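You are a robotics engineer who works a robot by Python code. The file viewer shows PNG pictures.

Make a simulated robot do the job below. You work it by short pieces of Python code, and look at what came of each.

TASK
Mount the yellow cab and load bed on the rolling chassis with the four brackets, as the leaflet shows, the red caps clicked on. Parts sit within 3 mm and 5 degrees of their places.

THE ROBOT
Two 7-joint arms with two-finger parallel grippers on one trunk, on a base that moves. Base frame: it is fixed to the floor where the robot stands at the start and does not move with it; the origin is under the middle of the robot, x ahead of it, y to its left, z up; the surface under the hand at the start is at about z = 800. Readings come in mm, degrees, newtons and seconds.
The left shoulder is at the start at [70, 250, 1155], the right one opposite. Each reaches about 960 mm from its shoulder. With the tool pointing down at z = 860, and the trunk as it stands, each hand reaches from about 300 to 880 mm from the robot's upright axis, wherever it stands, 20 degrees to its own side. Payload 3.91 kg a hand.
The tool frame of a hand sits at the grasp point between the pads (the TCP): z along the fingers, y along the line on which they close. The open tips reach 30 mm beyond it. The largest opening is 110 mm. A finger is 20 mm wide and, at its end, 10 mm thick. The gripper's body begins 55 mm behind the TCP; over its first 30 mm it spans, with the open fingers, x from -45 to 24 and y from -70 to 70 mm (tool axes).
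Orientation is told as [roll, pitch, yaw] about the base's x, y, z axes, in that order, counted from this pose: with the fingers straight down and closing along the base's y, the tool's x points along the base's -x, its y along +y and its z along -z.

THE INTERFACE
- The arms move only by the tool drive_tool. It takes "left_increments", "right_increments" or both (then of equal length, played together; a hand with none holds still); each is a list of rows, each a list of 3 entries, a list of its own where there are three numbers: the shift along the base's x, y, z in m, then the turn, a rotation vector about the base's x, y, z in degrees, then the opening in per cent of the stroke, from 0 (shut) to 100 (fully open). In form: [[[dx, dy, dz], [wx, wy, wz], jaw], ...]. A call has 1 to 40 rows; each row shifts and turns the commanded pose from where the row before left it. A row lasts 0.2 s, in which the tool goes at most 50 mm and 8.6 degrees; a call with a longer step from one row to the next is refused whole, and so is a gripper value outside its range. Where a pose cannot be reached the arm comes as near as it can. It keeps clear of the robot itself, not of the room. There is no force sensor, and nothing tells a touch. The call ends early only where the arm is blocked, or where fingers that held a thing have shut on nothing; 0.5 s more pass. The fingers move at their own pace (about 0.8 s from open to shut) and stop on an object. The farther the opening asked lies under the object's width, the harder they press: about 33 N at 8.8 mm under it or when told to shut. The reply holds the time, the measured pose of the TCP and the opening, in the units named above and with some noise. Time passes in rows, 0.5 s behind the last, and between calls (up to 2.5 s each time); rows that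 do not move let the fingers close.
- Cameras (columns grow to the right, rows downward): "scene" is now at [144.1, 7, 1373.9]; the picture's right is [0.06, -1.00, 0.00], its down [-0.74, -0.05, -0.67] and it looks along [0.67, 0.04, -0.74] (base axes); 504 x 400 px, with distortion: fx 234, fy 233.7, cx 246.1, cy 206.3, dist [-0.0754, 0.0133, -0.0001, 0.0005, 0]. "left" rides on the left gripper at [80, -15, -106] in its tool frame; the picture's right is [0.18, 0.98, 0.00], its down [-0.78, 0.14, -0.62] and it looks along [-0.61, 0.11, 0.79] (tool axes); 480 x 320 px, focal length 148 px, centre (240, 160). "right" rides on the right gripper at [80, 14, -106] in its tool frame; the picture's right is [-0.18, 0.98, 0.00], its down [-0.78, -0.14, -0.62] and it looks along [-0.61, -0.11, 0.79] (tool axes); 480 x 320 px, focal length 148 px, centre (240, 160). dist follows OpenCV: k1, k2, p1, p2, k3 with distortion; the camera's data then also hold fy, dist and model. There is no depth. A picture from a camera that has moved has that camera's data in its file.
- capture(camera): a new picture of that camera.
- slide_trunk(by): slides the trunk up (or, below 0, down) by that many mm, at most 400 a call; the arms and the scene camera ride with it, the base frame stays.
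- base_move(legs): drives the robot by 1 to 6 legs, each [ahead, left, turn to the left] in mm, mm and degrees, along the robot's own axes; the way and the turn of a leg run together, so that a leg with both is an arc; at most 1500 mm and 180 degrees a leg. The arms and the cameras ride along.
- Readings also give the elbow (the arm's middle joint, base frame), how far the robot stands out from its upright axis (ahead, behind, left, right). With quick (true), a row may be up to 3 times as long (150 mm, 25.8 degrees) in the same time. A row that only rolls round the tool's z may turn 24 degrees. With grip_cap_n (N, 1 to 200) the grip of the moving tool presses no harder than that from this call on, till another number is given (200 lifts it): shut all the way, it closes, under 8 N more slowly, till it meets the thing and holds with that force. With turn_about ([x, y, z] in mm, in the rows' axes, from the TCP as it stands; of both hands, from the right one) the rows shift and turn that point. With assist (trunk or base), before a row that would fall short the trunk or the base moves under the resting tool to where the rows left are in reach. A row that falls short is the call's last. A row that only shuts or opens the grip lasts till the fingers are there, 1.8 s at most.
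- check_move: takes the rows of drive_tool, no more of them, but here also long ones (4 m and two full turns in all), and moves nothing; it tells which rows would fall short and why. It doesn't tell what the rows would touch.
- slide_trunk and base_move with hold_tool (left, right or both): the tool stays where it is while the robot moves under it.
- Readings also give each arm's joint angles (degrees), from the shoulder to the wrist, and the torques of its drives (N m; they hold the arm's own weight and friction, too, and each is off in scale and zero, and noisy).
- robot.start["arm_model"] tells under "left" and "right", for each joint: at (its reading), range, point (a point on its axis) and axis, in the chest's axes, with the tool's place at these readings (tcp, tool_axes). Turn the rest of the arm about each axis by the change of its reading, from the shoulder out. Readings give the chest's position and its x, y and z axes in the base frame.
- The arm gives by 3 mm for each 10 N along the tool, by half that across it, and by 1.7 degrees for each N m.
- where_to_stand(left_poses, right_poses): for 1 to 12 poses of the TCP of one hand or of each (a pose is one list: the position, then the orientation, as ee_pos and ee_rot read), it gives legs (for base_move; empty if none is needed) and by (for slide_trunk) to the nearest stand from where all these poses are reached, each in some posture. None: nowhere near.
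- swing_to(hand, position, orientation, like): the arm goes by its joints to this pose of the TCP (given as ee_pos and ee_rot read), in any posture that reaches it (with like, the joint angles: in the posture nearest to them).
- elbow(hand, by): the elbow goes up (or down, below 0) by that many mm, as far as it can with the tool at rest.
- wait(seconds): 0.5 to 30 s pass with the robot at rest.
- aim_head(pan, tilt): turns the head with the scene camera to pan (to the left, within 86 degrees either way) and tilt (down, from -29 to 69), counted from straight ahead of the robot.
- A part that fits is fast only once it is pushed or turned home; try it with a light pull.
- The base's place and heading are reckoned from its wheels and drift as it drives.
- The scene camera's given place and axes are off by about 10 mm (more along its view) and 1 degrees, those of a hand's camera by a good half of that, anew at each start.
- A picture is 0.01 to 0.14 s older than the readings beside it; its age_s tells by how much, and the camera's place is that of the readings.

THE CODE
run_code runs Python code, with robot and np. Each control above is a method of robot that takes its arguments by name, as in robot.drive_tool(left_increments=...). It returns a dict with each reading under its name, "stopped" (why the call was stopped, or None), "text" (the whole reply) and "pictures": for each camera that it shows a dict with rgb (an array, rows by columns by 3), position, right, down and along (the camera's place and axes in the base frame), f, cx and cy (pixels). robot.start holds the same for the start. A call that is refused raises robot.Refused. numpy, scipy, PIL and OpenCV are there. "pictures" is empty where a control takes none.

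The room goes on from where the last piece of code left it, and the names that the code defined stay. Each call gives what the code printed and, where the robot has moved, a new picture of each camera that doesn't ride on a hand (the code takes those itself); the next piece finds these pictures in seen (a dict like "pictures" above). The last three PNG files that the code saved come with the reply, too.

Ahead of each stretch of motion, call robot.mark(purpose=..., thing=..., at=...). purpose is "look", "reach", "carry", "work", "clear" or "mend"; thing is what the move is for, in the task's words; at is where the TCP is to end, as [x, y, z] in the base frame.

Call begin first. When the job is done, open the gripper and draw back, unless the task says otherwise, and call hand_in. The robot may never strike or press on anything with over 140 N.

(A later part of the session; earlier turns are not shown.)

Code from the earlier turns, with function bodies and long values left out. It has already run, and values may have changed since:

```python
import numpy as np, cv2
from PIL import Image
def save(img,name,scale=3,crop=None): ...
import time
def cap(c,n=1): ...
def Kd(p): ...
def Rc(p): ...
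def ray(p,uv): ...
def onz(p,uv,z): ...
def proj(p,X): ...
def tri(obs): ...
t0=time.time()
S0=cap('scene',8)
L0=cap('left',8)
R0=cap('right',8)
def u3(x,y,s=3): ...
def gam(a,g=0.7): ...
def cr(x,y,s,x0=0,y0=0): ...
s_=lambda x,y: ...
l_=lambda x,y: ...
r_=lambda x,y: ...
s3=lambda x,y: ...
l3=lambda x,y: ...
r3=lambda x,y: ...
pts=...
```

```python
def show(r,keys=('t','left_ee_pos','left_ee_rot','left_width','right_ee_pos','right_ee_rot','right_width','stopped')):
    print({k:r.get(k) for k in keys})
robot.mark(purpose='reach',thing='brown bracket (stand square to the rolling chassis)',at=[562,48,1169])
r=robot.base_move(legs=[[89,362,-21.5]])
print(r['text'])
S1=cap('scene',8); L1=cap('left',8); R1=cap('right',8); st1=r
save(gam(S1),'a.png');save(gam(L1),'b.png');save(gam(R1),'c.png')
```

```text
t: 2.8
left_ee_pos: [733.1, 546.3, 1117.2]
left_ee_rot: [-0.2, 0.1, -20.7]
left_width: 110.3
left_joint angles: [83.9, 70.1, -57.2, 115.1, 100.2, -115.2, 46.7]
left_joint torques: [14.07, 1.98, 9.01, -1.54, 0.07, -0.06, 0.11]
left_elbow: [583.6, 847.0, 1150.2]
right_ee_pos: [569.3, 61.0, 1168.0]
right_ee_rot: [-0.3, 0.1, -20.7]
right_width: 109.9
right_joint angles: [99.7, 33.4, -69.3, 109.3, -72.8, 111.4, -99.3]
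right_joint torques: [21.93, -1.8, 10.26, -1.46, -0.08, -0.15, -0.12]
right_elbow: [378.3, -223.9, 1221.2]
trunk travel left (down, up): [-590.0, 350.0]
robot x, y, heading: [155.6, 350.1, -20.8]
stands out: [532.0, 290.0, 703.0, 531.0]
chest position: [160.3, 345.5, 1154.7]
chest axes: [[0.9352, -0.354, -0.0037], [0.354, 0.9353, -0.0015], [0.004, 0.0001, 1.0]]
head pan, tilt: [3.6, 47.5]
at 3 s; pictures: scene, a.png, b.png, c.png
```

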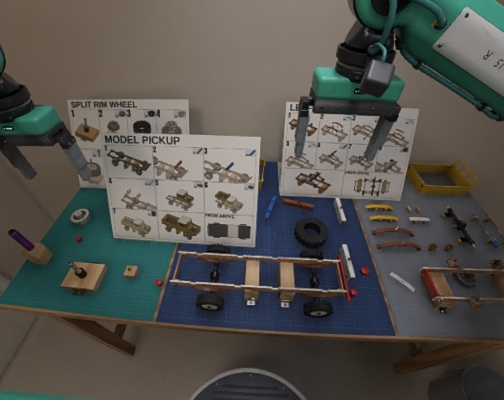

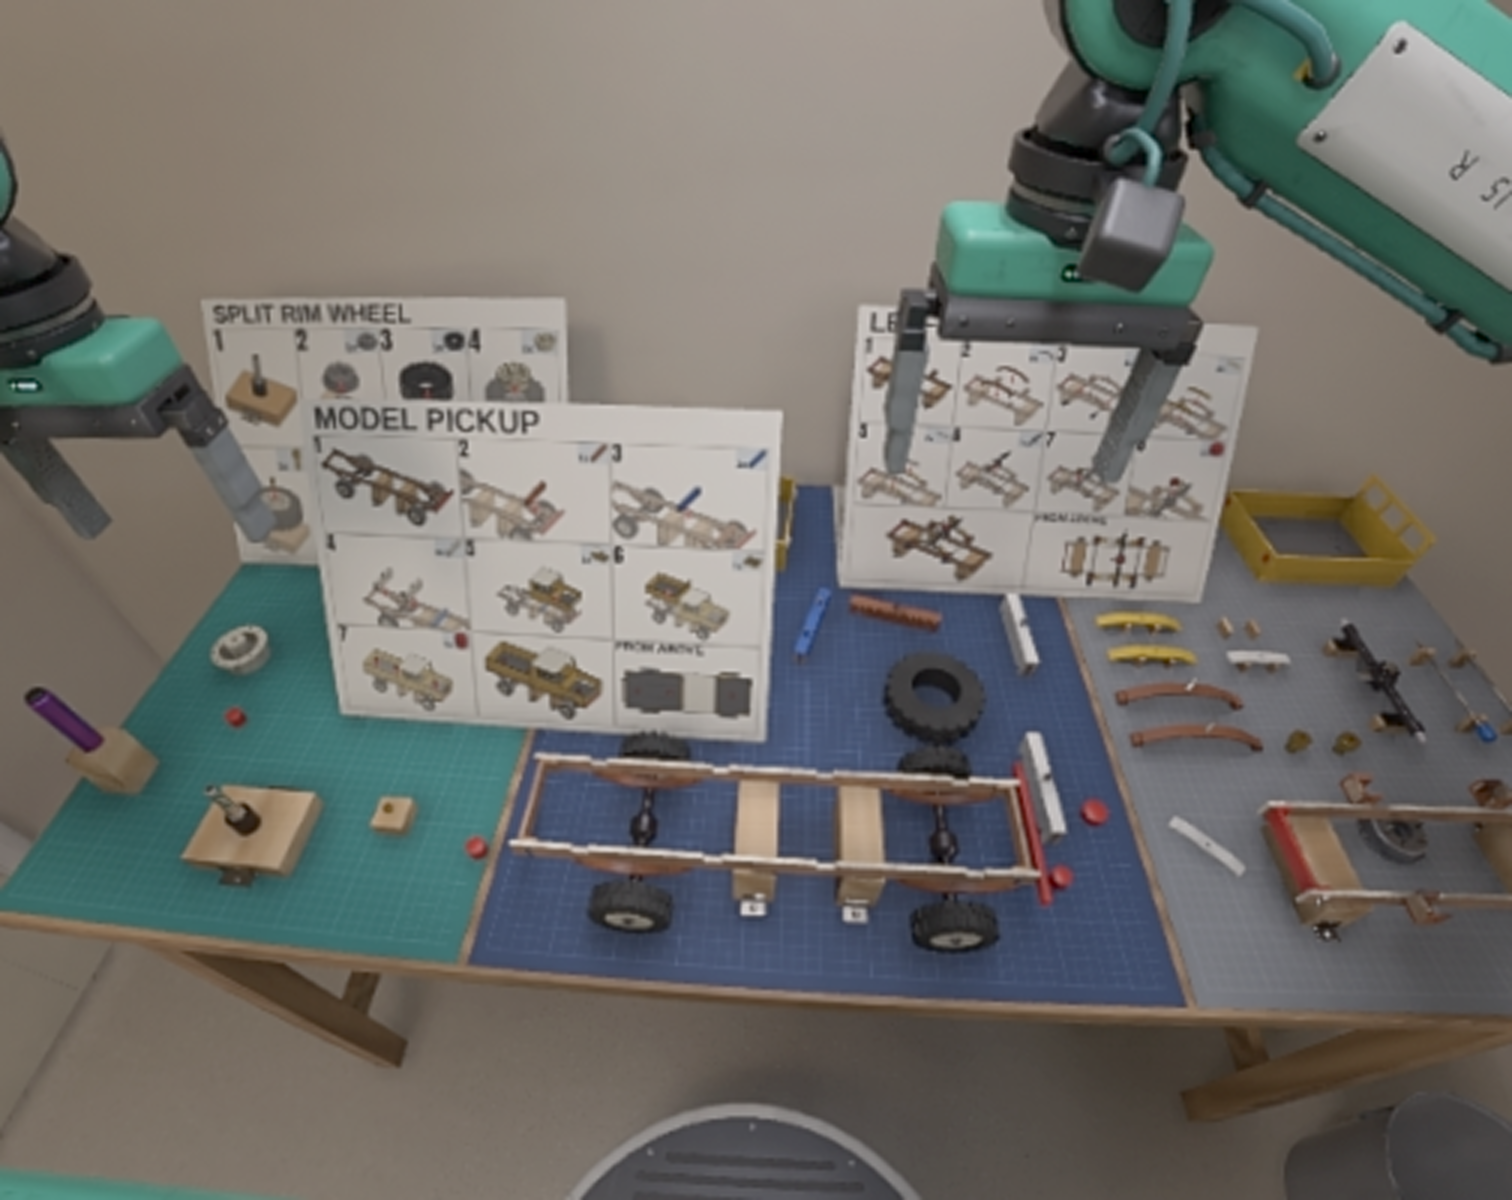

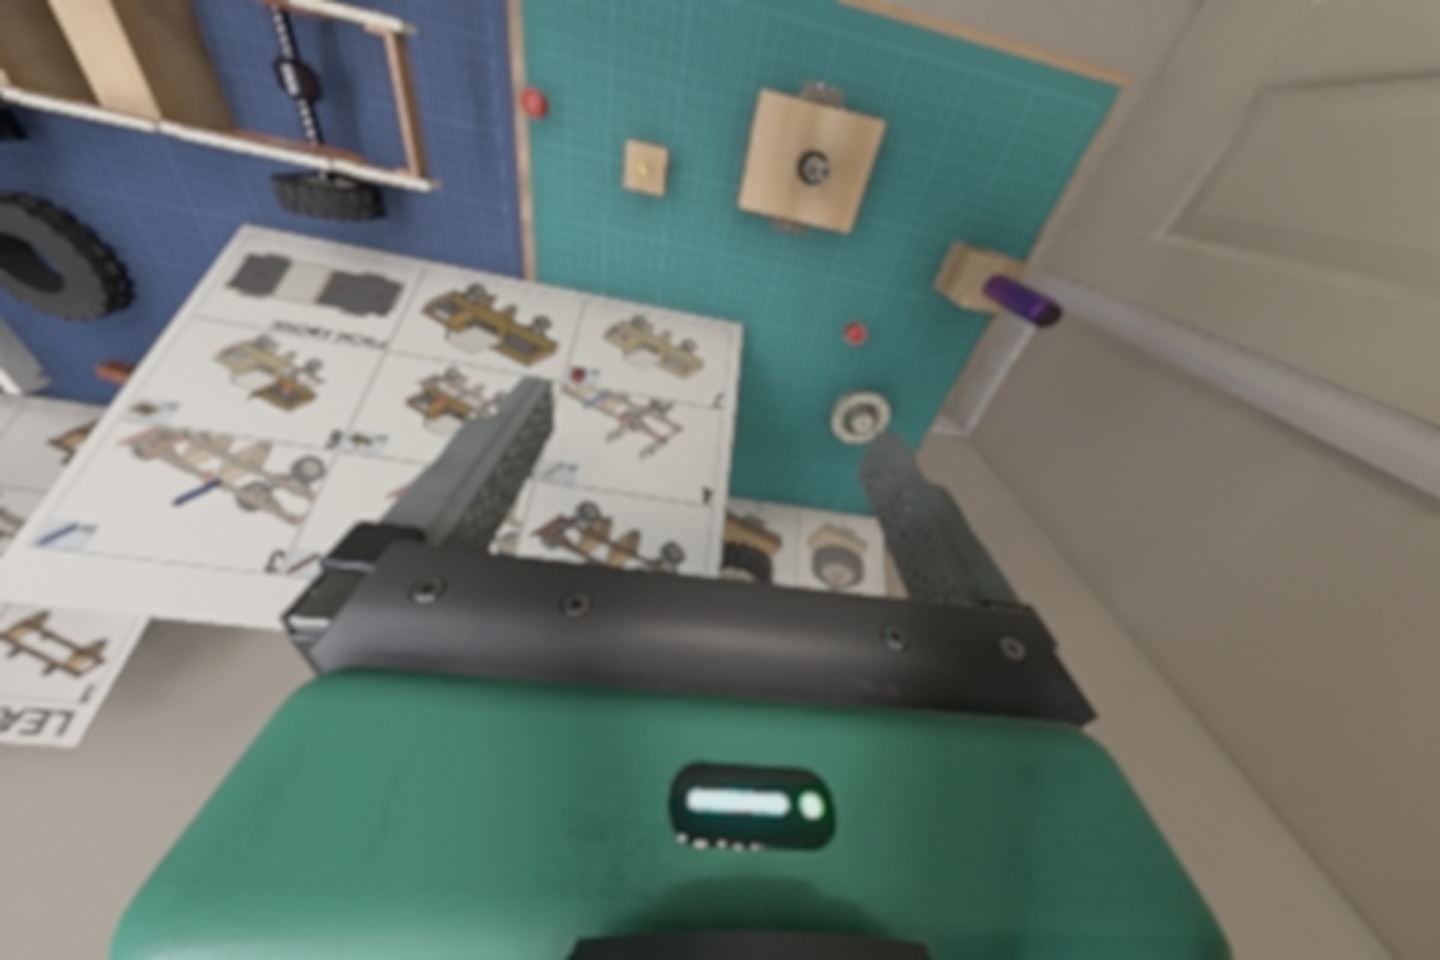

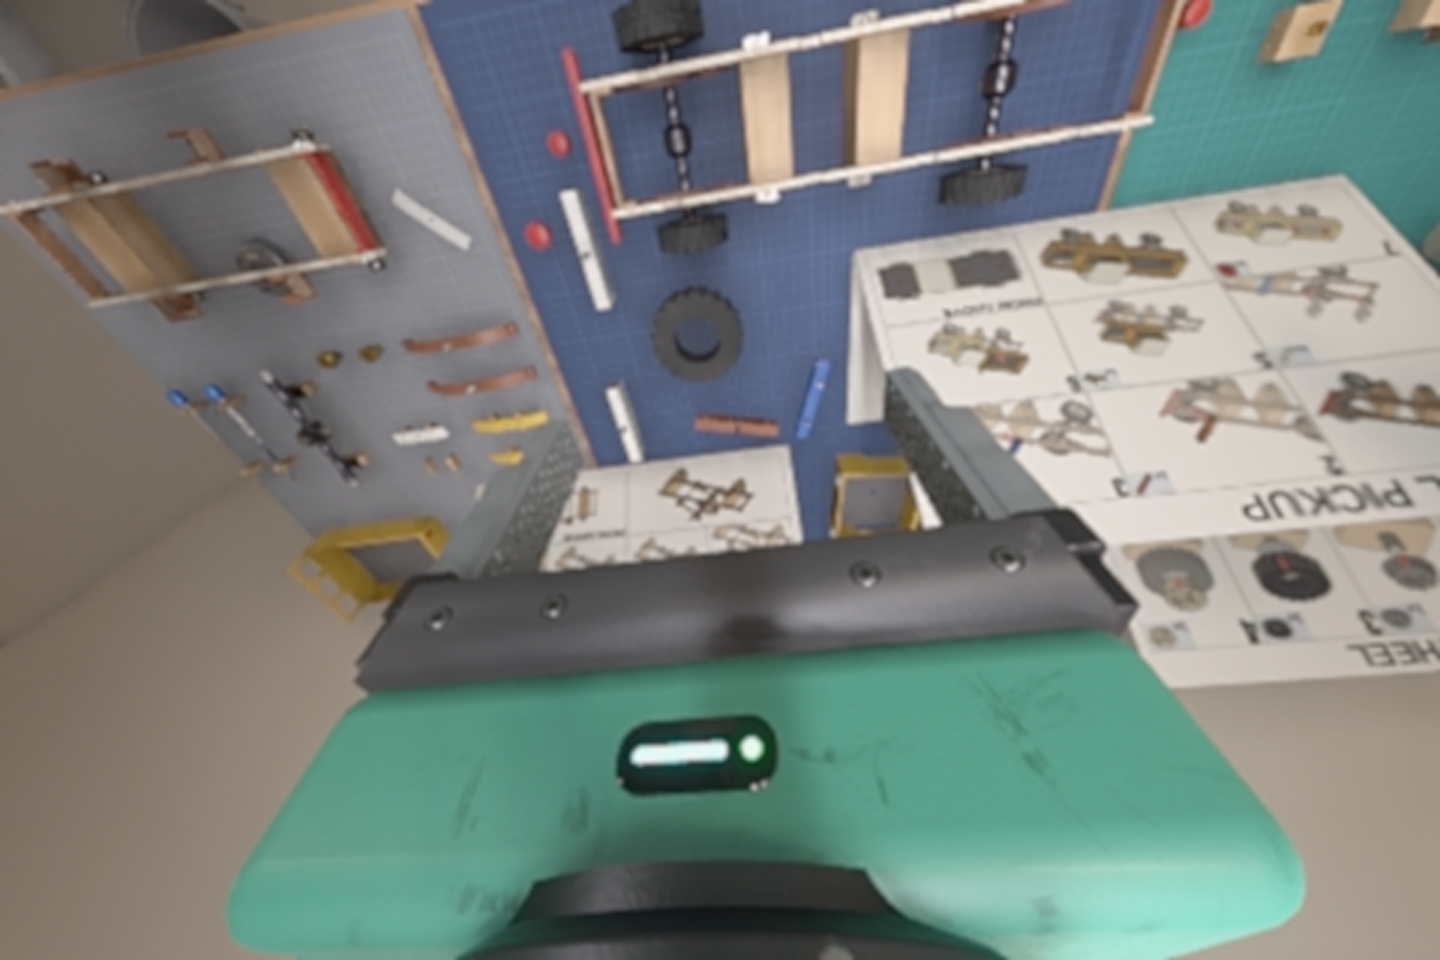

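```python
def rect(p,src,name,W=1500,H=1100):
    src=np.array([cr(x,y,3) for x,y in src],np.float32)
    M=cv2.getPerspectiveTransform(src,np.array([[0,0],[W,0],[W,H],[0,H]],np.float32))
    a=cv2.warpPerspective(p['rgb'],M,(W,H),flags=cv2.INTER_LANCZOS4)
    a=np.clip(a.astype(float)*1.3,0,255).astype(np.uint8)
    Image.fromarray(a).save(name)
rect(S1,[(302,401),(783,411),(766,741),(341,713)],'a.png')
save(gam(L1)[::-1,::-1],'b.png',6,(220,100,480,260))
save(gam(S1),'c.png',7,(150,185,380,325))
```

```text
at 3 s; pictures: a.png, b.png, c.png
```

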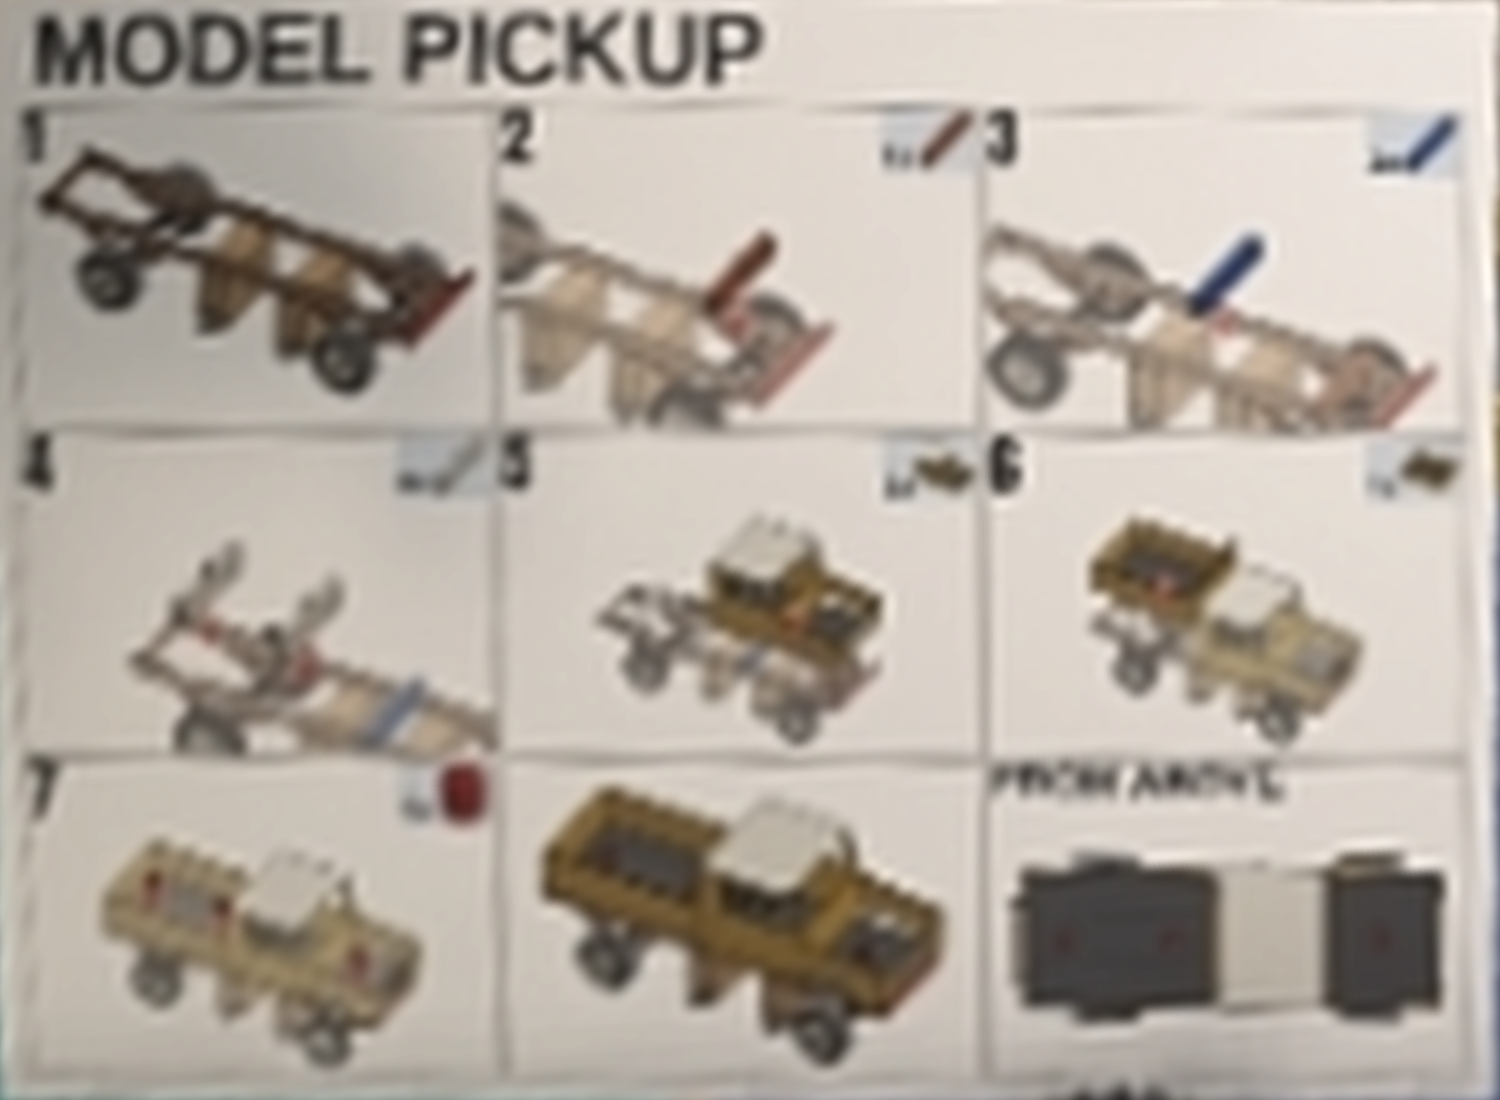

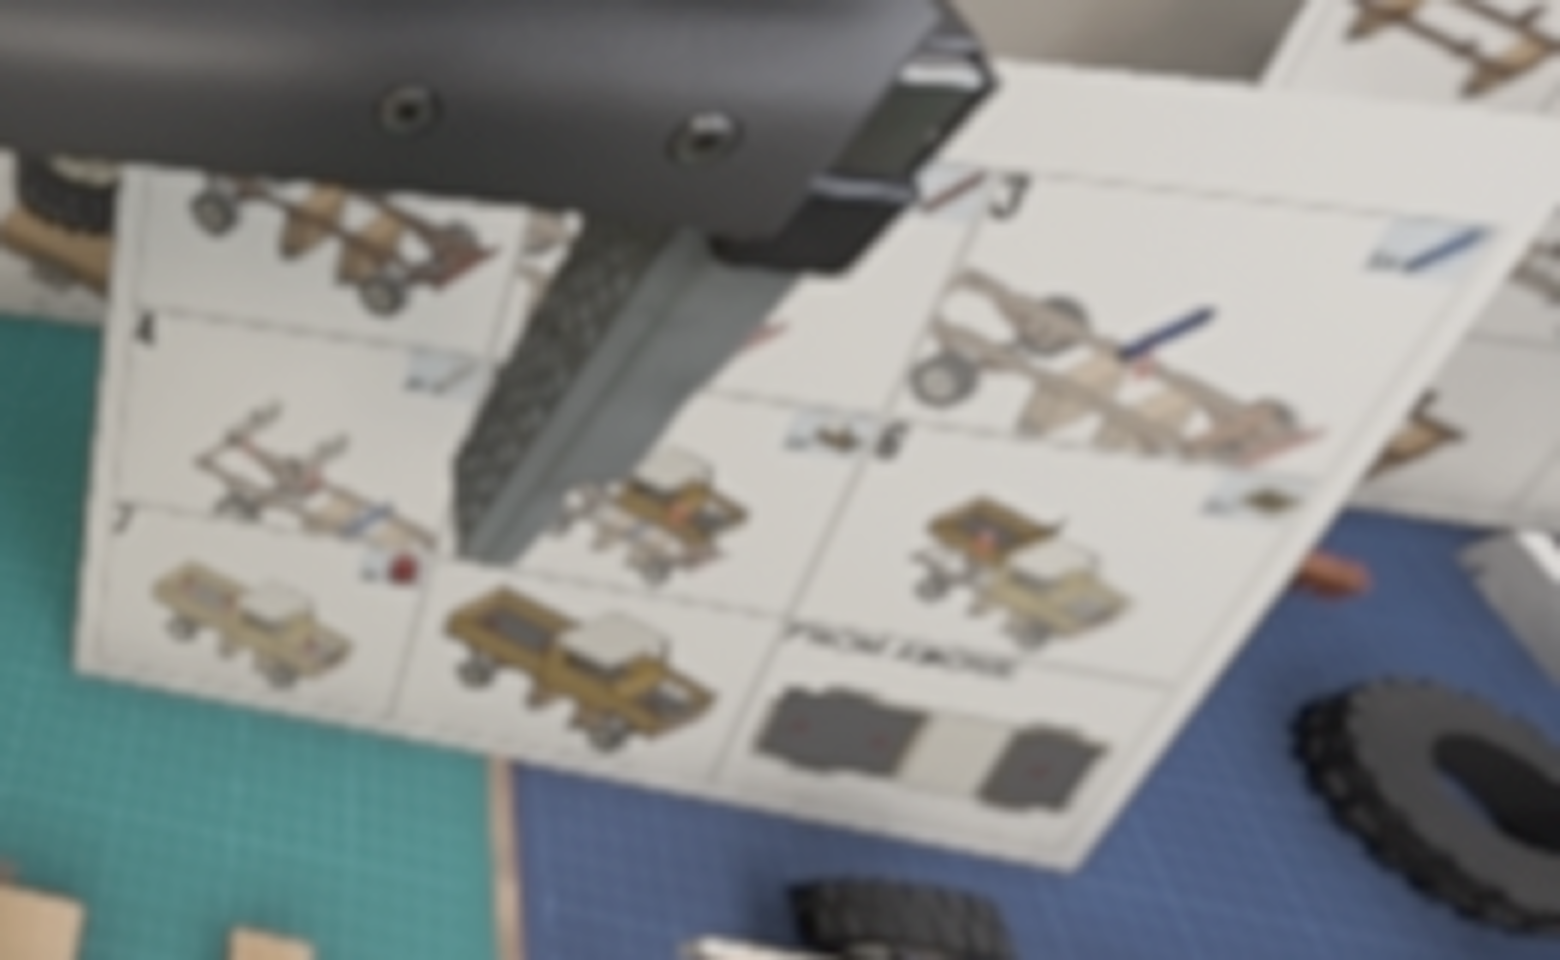

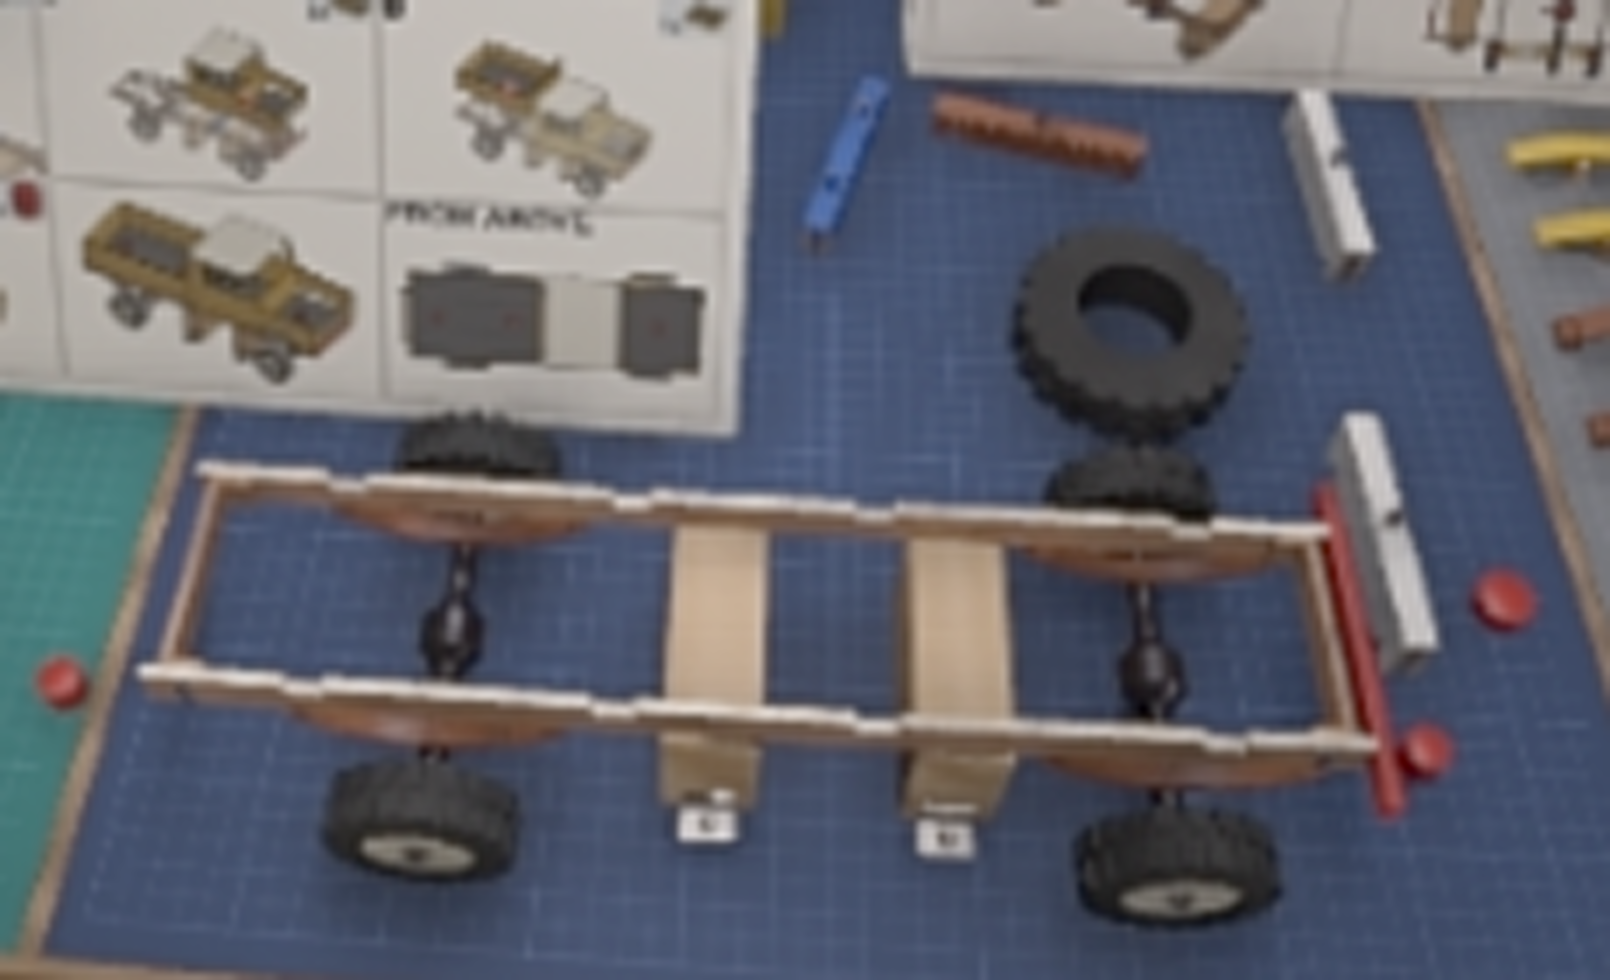

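```python
from scipy.spatial.transform import Rotation as Ro
from scipy.optimize import least_squares
from scipy.sparse import lil_matrix
HD=-21.0
RT=Ro.from_euler('z',HD,degrees=True).as_matrix()   # table frame -> base
def toT(X): return np.array(X,float)@RT
def toB(X): return np.array(X,float)@RT.T
V={}
def addview(name,p,cam,stand):
    q=dict(p)
    for k in ['position','right','down','along']: q[k]=toT(p[k])
    q['cam']=cam;q['stand']=stand;q['name']=name
    V[name]=q; return q
for n,p,c,s in [('S0',S0,'scene',0),('L0',L0,'left',0),('R0',R0,'right',0),('S1',S1,'scene',1),('L1',L1,'left',1),('R1',R1,'right',1)]:
    addview(n,p,c,s)
CAL={'scene':np.zeros(7),'left':np.zeros(7),'right':np.zeros(7)}
STD={}; VER={}
def corr_(q,cal,st,ve):
    R=Rc(q); pos=q['position']+R@cal[:3]; R=R@Ro.from_rotvec(np.radians(cal[3:6])).as_matrix()
    if ve is not None:
        pos=pos+ve[:3]; R=Ro.from_rotvec(np.radians(ve[3:6])).as_matrix()@R
    if st is not None:
        Z=Ro.from_rotvec(np.radians(st[3:6])).as_matrix(); c=np.array([500,300,800.])
        pos=Z@(pos-c)+c+st[:3]; R=Z@R
    p=dict(q); p['position']=pos; p['right'],p['down'],p['along']=R.T
    p['f']=q['f']*(1+cal[6]/100); p['fy']=q.get('fy',q['f'])*(1+cal[6]/100)
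    return p
def C(n,ve=True):
    q=V[n]; return corr_(q,CAL[q['cam']],STD.get(q['stand']),VER.get(n) if ve else None)
OBS={}
nm={id(S0):'S0',id(L0):'L0',id(R0):'R0'}
for k,o in pts.items(): OBS[k]={nm[id(p)]:uv for p,uv in o}
def ob(k,v,uv): OBS.setdefault(k,{})[v]=np.array(uv,float)
s1=lambda x,y:cr(x,y,7,150,185); c3=lambda x,y:cr(x,y,3)
for k,uv in dict(nf=s1(1376,745),ff=s1(1328,530),nr=s1(140,669),fr=s1(197,466),capB=s1(1505,597),capA=s1(1430,750),capC=s1(62,681),leafBR=s1(737,435),l2BL=s1(908,73),w2pin=s1(1342,153),w1pin=s1(1398,514),brpin=s1(1044,114),
  capD=c3(235,716),leafBL=c3(341,713),leafTL=c3(302,401),leafTR=c3(783,411),l2TL=c3(859,305),l3TL=c3(201,299),l3TR=c3(565,299),l2TR=c3(1258,327),l2BR=c3(1200,601),bedtop=c3(1375,478),bedtop2=c3(1434,540),
  gb=c3(466,962),bg=c3(1191,1006),valve=c3(388,806)).items(): ob(k,'S1',uv)
for k,uv in dict(leafTR=c3(658,344),l3TR=c3(577,239),l2TR=c3(1220,357),l2BR=c3(1113,638),gb=c3(311,715),bg=c3(841,966),valve=c3(316,598),tabNL=c3(68,597)).items(): ob(k,'S0',uv)
for k,uv in dict(gb=c3(779,331),valve=c3(791,465),tabNL=c3(1052,504)).items(): ob(k,'L0',uv)
for k,uv in dict(gb=c3(1384,163),valve=c3(1364,322)).items(): ob(k,'R0',uv)
for k,uv in dict(nr=c3(415,29),fr=c3(436,186),capC=c3(534,103),capD=c3(855,333),leafBR=c3(243,225),leafBL=c3(743,324),valve=c3(645,169),tabNL=c3(1131,79),l2TL=c3(78,745)).items(): ob(k,'L1',uv)
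for k,uv in dict(nf=c3(582,87),ff=c3(614,214),fr=c3(1152,121),capA=c3(558,143),capB=c3(538,236),capC=c3(1197,12),leafBR=c3(854,251),leafBL=c3(1343,175),l2BL=c3(790,446),bg=c3(416,7),w1pin=c3(584,255),w2pin=c3(623,428),valve=c3(1320,29),bedtop=c3(352,618),bedtop2=c3(290,572),l3TR=c3(1171,688)).items(): ob(k,'R1',uv)
ZFIX={}  # point -> height over table
ZT=800.
REF=1
def bundle(verbose=True,fixcal=False,sv=(0.7,0.12)):
    global ZT,PT
    keys=[k for k in OBS if len(OBS[k])>=2]
    views=sorted({v for k in keys for v in OBS[k]})
    stands=sorted({V[v]['stand'] for v in views}-{REF})
    cams=list(CAL)
    x0=[CAL[c] for c in cams]+[STD.get(s,np.zeros(6)) for s in stands]+[VER.get(v,np.zeros(6)) for v in views]+[[ZT]]
    sig=[[8,8,12,1,1,1,1.],[4,4,6,.6,.6,.6,1.],[4,4,6,.6,.6,.6,1.]]+[[15,15,.5,.1,.1,1]]*len(stands)+[[sv[0]]*3+[sv[1]]*3]*len(views)+[[10]]
    x0=np.concatenate(x0); sig=np.concatenate(sig); n0=len(x0); mean=np.zeros(n0); mean[-1]=800
    Cs={v:C(v) for v in views}
    X0=np.array([tri([(Cs[v],uv) for v,uv in OBS[k].items()])[0] if k not in ZFIX else np.mean([onz(Cs[v],uv,ZT+ZFIX[k]) for v,uv in OBS[k].items()],0) for k in keys])
    idx={v:[i for i,k in enumerate(keys) if v in OBS[k]] for v in views}
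    uvs={v:np.array([OBS[keys[i]][v] for i in idx[v]]) for v in views}
    wts={v:np.array([1/0.25 if keys[i].startswith('_') else 1/0.5 for i in idx[v]]) for v in views}
    zi=[i for i,k in enumerate(keys) if k in ZFIX]; zh=np.array([ZFIX[keys[i]] for i in zi])
    os_=21; ov=os_+6*len(stands)
    def camp(x,j,v):
        q=V[v]; ci=cams.index(q['cam'])
        st=x[os_+6*stands.index(q['stand']):][:6] if q['stand'] in stands else None
        return corr_(q,x[7*ci:7*ci+7],st,x[ov+6*j:ov+6*j+6])
    def cols(j,v):
        q=V[v]; ci=cams.index(q['cam']); c=list(range(7*ci,7*ci+7))+list(range(ov+6*j,ov+6*j+6))
        if q['stand'] in stands: c+=list(range(os_+6*stands.index(q['stand']),os_+6*stands.index(q['stand'])+6))
        return c
    import scipy.sparse as sp, scipy.sparse.linalg as spl
    x=x0.copy(); X=X0.copy(); N=n0+3*len(keys)
    for it in range(12):
        I=[];J=[];D=[];res=[];row=0; errs={}
        for j,v in enumerate(views):
            p=camp(x,j,v); ii=np.array(idx[v]); u=proj(p,X[ii]); e=u-uvs[v]; errs[v]=e
            w=wts[v]/np.sqrt(1+(np.linalg.norm(e,axis=1)*wts[v]/(2.0 if it>2 else 20))**2); w=np.repeat(w,2)
            m=2*len(ii); rr=row+np.arange(m)
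            for c in cols(j,v):
                y=x.copy(); y[c]+=1e-3
                I.append(rr);J.append(np.full(m,c));D.append(w*((proj(camp(y,j,v),X[ii])-u)/1e-3).ravel())
            for a in range(3):
                I.append(rr);J.append(np.repeat(n0+3*ii+a,2));D.append(w*((proj(p,X[ii]+1e-3*np.eye(3)[a])-u)/1e-3).ravel())
            res.append(w*e.ravel()); row+=m
        I.append(row+np.arange(n0));J.append(np.arange(n0));D.append(1/sig);res.append((x-mean)/sig);row+=n0
        if zi:
            rr=row+np.arange(len(zi)); I+= [rr,rr]; J+=[n0+3*np.array(zi)+2,np.full(len(zi),n0-1)]; D+=[np.full(len(zi),1/.3),np.full(len(zi),-1/.3)]
            res.append((X[zi,2]-x[-1]-zh)/.3); row+=len(zi)
        for fn in EXTRA:
            g=lambda x:fn({c:x[7*i:7*i+7] for i,c in enumerate(cams)})
            e=g(x); rr=row+np.arange(len(e))
            for c in range(21):
                y=x.copy();y[c]+=1e-3; I.append(rr);J.append(np.full(len(e),c));D.append((g(y)-e)/1e-3)
            res.append(e);row+=len(e)
        A=sp.csr_matrix((np.concatenate(D),(np.concatenate(I),np.concatenate(J))),shape=(row,N)); b=np.concatenate(res)
        H=(A.T@A+1e-6*sp.eye(N)).tocsc(); lu=spl.splu(H); d=-lu.solve(A.T@b)
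        x+=d[:n0]; X+=d[n0:].reshape(-1,3)
    sd=np.sqrt([lu.solve(np.eye(N,1,-i).ravel())[i] for i in list(range(21))+[n0-1]])
    for i,c in enumerate(cams): CAL[c]=x[7*i:7*i+7].copy()
    for i,s in enumerate(stands): STD[s]=x[os_+6*i:os_+6*i+6].copy()
    for j,v in enumerate(views): VER[v]=x[ov+6*j:ov+6*j+6].copy()
    ZT=x[-1]; PT={k:X[i] for i,k in enumerate(keys)}
    if verbose:
        for i,c in enumerate(cams): print(c,CAL[c],'+-',sd[7*i:7*i+7])
        print('stands',STD,'ZT',round(ZT,2),sd[-1])
        for v in views:
            n=np.linalg.norm(errs[v],axis=1)
            print(v,len(n),'med %.2f'%np.median(n),VER[v],[(keys[idx[v][i]],round(n[i],1)) for i in np.where(n>1.3)[0] if not keys[idx[v][i]].startswith('_')])
EXTRA=[]
ZFIX.update(gb=0,bg=0,tabNL=0)
bundle()
for k in PT: print(k,PT[k])
```

```text
scene [-5.36  0.66  8.81  0.38  0.83  0.57 -0.07] +- [3.43 3.36 5.73 0.32 0.29 0.29 0.63]
left [-0.04 -0.77  0.1   0.14 -0.1   0.27 -0.22] +- [3.68 3.07 4.21 0.31 0.31 0.31 0.65]
right [-1.21  1.11 -2.14 -0.02  0.16 -0.73 -0.27] +- [3.49 3.09 4.16 0.31 0.27 0.3  0.67]
stands {0: array([ 0.15, -1.47, -0.12,  0.02, -0.  , -0.13])} ZT 799.36 5.776480563076796
L0 16 med 0.49 [-0.11  0.31 -0.29  0.08  0.05  0.03] []
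L1 9 med 0.23 [-0.02 -0.33  0.28 -0.09 -0.01 -0.04] []
R0 20 med 0.49 [-0.01 -0.04 -0.07 -0.03 -0.04 -0.04] [('capC', np.float64(3.1)), ('brpin', np.float64(1.7))]
R1 16 med 0.29 [ 0.03 -0.    0.12  0.02  0.03  0.07] []
S0 26 med 0.30 [ 0.12 -0.27  0.13 -0.   -0.   -0.02] [('l3TR', np.float64(2.4))]
S1 26 med 0.32 [-0.    0.34 -0.16  0.   -0.    0.01] []
nf [385.5  182.68 874.63]
ff [461.1  181.71 874.55]
nr [391.54 577.94 868.3 ]
fr [467.46 574.94 869.94]
capB [471.53  91.74 810.9 ]
capA [409.57 137.76 814.67]
capC [412.15 624.1  810.56]
capD [528.1  907.65 808.4 ]
leafBR [532.98 383.39 808.64]
leafBL [540.03 802.23 805.09]
leafTL [ 679.51  790.37 1068.59]
l2TL [ 893.91  305.39 1066.41]
l2BL [745.7  307.21 805.79]
brpin [699.57 247.96 831.97]
w2pin [671.11 118.73 840.13]
w1pin [490.64 136.92 838.42]
l3TL [ 905.43 1033.51 1063.38]
bedtop [ 916.28 -382.17  877.45]
bedtop2 [ 791.61 -382.01  877.74]
leafTR [ 678.93  381.96 1067.5 ]
l3TR [ 870.21  603.51 1076.88]
l2TR [ 891.86 -112.2  1066.85]
l2BR [ 747.33 -113.98  807.19]
gb [323.47 611.23 799.37]
bg [315.25  55.65 799.36]
valve [436.09 705.79 823.22]
tabNL [ 324.53 1036.59  799.35]
at 3 s; pictures: none, as the robot has not moved
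```

```python
def ortho(p,z,u0,u1,v0,v1,s=4,grid=10,g=0.7):
    # picture: up = +u, right = -v
    if isinstance(p,str): p=C(p)
    W=int((v1-v0)*s);H=int((u1-u0)*s)
    vv,uu=np.meshgrid(v1-np.arange(W)/s,u1-np.arange(H)/s)
    uv=proj(p,np.c_[uu.ravel(),vv.ravel(),np.full(uu.size,z)]).astype(np.float32)
    a=cv2.remap(gam(p,g),uv[:,0].reshape(H,W),uv[:,1].reshape(H,W),cv2.INTER_CUBIC)
    if grid:
        for u in range(int(np.ceil(u0/grid)*grid),int(u1)+1,grid):
            y=int(round((u1-u)*s)); cv2.putText(a,str(u),(0,y+4),0,0.4,(255,255,0),1)
            for v in range(int(np.ceil(v0/grid)*grid),int(v1)+1,grid):
                x=int(round((v1-v)*s)); cv2.circle(a,(x,y),1,(0,255,0),-1)
        for v in range(int(np.ceil(v0/grid)*grid),int(v1)+1,grid):
            x=int(round((v1-v)*s)); cv2.putText(a,str(v),(x-12,H-4),0,0.4,(255,255,0),1)
    return a
def out(a,name): Image.fromarray(np.ascontiguousarray(a)).save(name)
out(np.vstack([ortho(n,816,620,760,80,400,4,20) for n in ['S0','S1','R1']]),'a.png')
r=robot.capture(camera='right'); print(r.keys()); print(r['text'])
rs=[robot.capture(camera='right') for i in range(6)]
for r in rs: print(r['pictures']['right']['position'],r['pictures']['right']['along']*100,r.get('right_ee_pos'),r.get('right_ee_rot'),r.get('right_joint torques'))
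```

```text
dict_keys(['stopped', 'text', 'taken', 'pictures'])
taken
[ 498.8  104.5 1274.1] [ 52.56 -31.8  -78.91] None None None
[ 498.8  104.5 1274.1] [ 52.56 -31.8  -78.91] None None None
[ 498.8  104.5 1274.1] [ 52.56 -31.8  -78.91] None None None
[ 498.8  104.5 1274.1] [ 52.56 -31.8  -78.91] None None None
[ 498.8  104.5 1274.1] [ 52.56 -31.8  -78.91] None None None
[ 498.8  104.5 1274.1] [ 52.56 -31.8  -78.91] None None None
at 3 s; pictures: a.png
```

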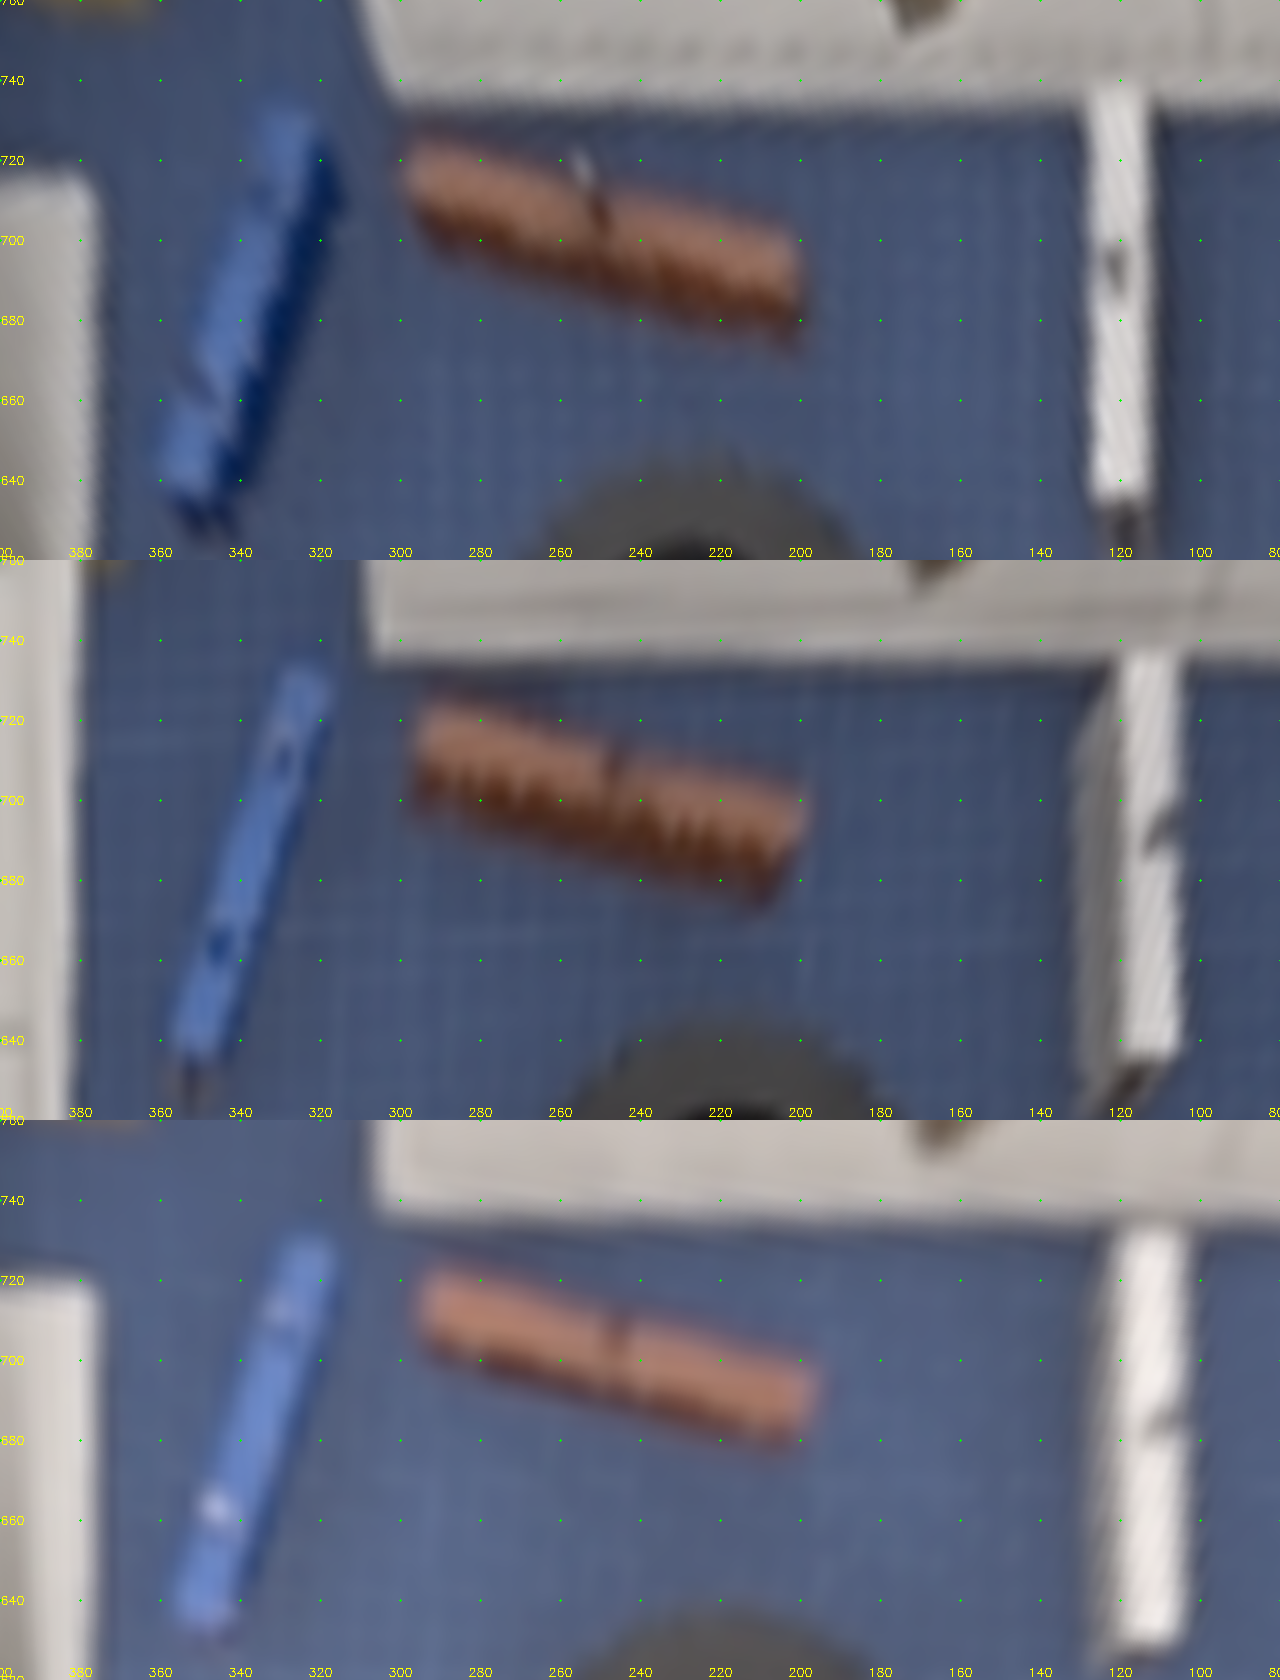

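```python
AM=robot.start['arm_model']
R00=np.diag([-1.,1,-1])
def Rz(a): return Ro.from_euler('z',a,degrees=True).as_matrix()
def Ry(a): return Ro.from_euler('y',a,degrees=True).as_matrix()
def Rx(a): return Ro.from_euler('x',a,degrees=True).as_matrix()
def ori(yaw,pitch=0,roll=0): return Rz(yaw)@Ry(pitch)@Rx(roll)@R00      # table frame
def ypr(R): return Ro.from_matrix(R@R00).as_euler('xyz',degrees=True)[::-1]
LAST=st1
def pose(h,r=None):
    r=r or LAST
    return toT(r[h+'_ee_pos']),RT.T@Ro.from_euler('xyz',r[h+'_ee_rot'],degrees=True).as_matrix()@R00
def chest(r=None):
    r=r or LAST
    return toT(r['chest position']),RT.T@np.array(r['chest axes']).T
def fk(h,q,ch=None):
    m=AM[h]; c,Rch=ch or chest()
    R=Rch.copy(); t=c.copy(); Pn=[];Ax=[]
    for i in range(7):
        p=np.array(m['point'][i]);a=np.array(m['axis'][i]);a/=np.linalg.norm(a)
        Pn.append(R@p+t);Ax.append(R@a)
        Ri=Ro.from_rotvec(a*np.radians(q[i]-m['at'][i])).as_matrix()
        t=t+R@(p-Ri@p); R=R@Ri
    return np.array(Pn),np.array(Ax),R@np.array(m['tcp'])+t,R@np.array(m['tool_axes']).T
Pn,Ax,tp,tR=fk('right',LAST['right_joint angles']); print(Pn,tp,pose('right'),chest())
def boxedges(lo,hi):
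    c=np.array([[x,y,z] for x in (lo[0],hi[0]) for y in (lo[1],hi[1]) for z in (lo[2],hi[2])],float)
    return [c[[i,j]] for i in range(8) for j in range(i+1,8) if bin(i^j).count('1')==1]
def circ(c,r,ax=(0,0,1),n=24):
    ax=np.array(ax,float);ax/=np.linalg.norm(ax); a=np.cross(ax,[1,0,0] if abs(ax[0])<.9 else [0,1,0]);a/=np.linalg.norm(a);b=np.cross(ax,a)
    t=np.linspace(0,2*np.pi,n+1); return np.array(c)+r*(np.outer(np.cos(t),a)+np.outer(np.sin(t),b))
def xf(L,p,R): return [np.array(l)@R.T+p for l in L]
def draw(p,L,name=None,s=4,crop=None,col=(0,255,0),g=0.7,L2=(),ticks=True):
    if isinstance(p,str): p=C(p)
    a=gam(p,g); x0=y0=0
    if crop: x0,y0,x1,y1=crop; a=a[y0:y1,x0:x1]
    h,w=a.shape[:2]
    a=cv2.resize(a,None,fx=s,fy=s,interpolation=cv2.INTER_CUBIC)
    for LL,cc in ((L,col),(L2,(255,0,255))):
      for l in LL:
        uv=proj(p,np.atleast_2d(l))
        if (uv<-9e3).any(): continue
        uv=((uv-[x0,y0]+.5)*s-.5)
        if len(uv)==1: cv2.drawMarker(a,tuple(int(round(v)) for v in uv[0]),cc,0,9,1)
        else: cv2.polylines(a,[np.round(uv*16).astype(np.int32)],False,cc,1,cv2.LINE_AA,4)
    if ticks:
        st=10 if s>=5 else 20
        for x in range(-(-x0//st)*st,x0+w,st):
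            X=int((x-x0+.5)*s); cv2.line(a,(X,0),(X,6),(255,255,0),1); cv2.putText(a,str(x),(X-10,18),0,.35,(255,255,0),1)
        for y in range(-(-y0//st)*st,y0+h,st):
            Y=int((y-y0+.5)*s); cv2.line(a,(0,Y),(6,Y),(255,255,0),1); cv2.putText(a,str(y),(8,Y+4),0,.35,(255,255,0),1)
    if name: out(a,name)
    return a
p,R=pose('right')
G=boxedges([-45,-70,-85],[24,70,-55])+boxedges([-10,55,-55],[10,65,30])+boxedges([-10,-65,-55],[10,-55,30])+[[[80,14,-106]]]+[circ([0,0,-135],35)]
L=xf(G,p,R)+[Pn[3:],circ(Pn[5],50,Ax[5]),circ(Pn[4],50,Ax[4]),circ((Pn[4]+Pn[5])/2,50,Ax[4])]
draw('S1',L,'a.png',6,(270,0,504,180));
draw('R1',xf(G[12:36],p,R),'b.png',5,(100,90,400,240));
p,R=pose('left')
draw('S1',xf(G,p,R),'c.png',6,(0,20,150,200));
```

```text
[[  92.66  204.8  1155.12]
 [  93.01  129.2  1155.13]
 [ 192.03   63.57 1172.03]
 [ 432.05  -73.73 1220.18]
 [ 467.98   29.98 1268.76]
 [ 504.85  261.48 1360.22]
 [ 504.86  261.35 1305.22]] [ 504.96  261.23 1170.22] (array([ 509.63,  260.97, 1168.  ]), array([[-1.  , -0.01, -0.  ],
       [-0.01,  1.  , -0.01],
       [ 0.  , -0.01, -1.  ]])) (array([  25.84,  380.  , 1154.7 ]), array([[ 1., -0.,  0.],
       [ 0.,  1.,  0.],
       [-0., -0.,  1.]]))
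at 3 s; pictures: a.png, b.png, c.png
```

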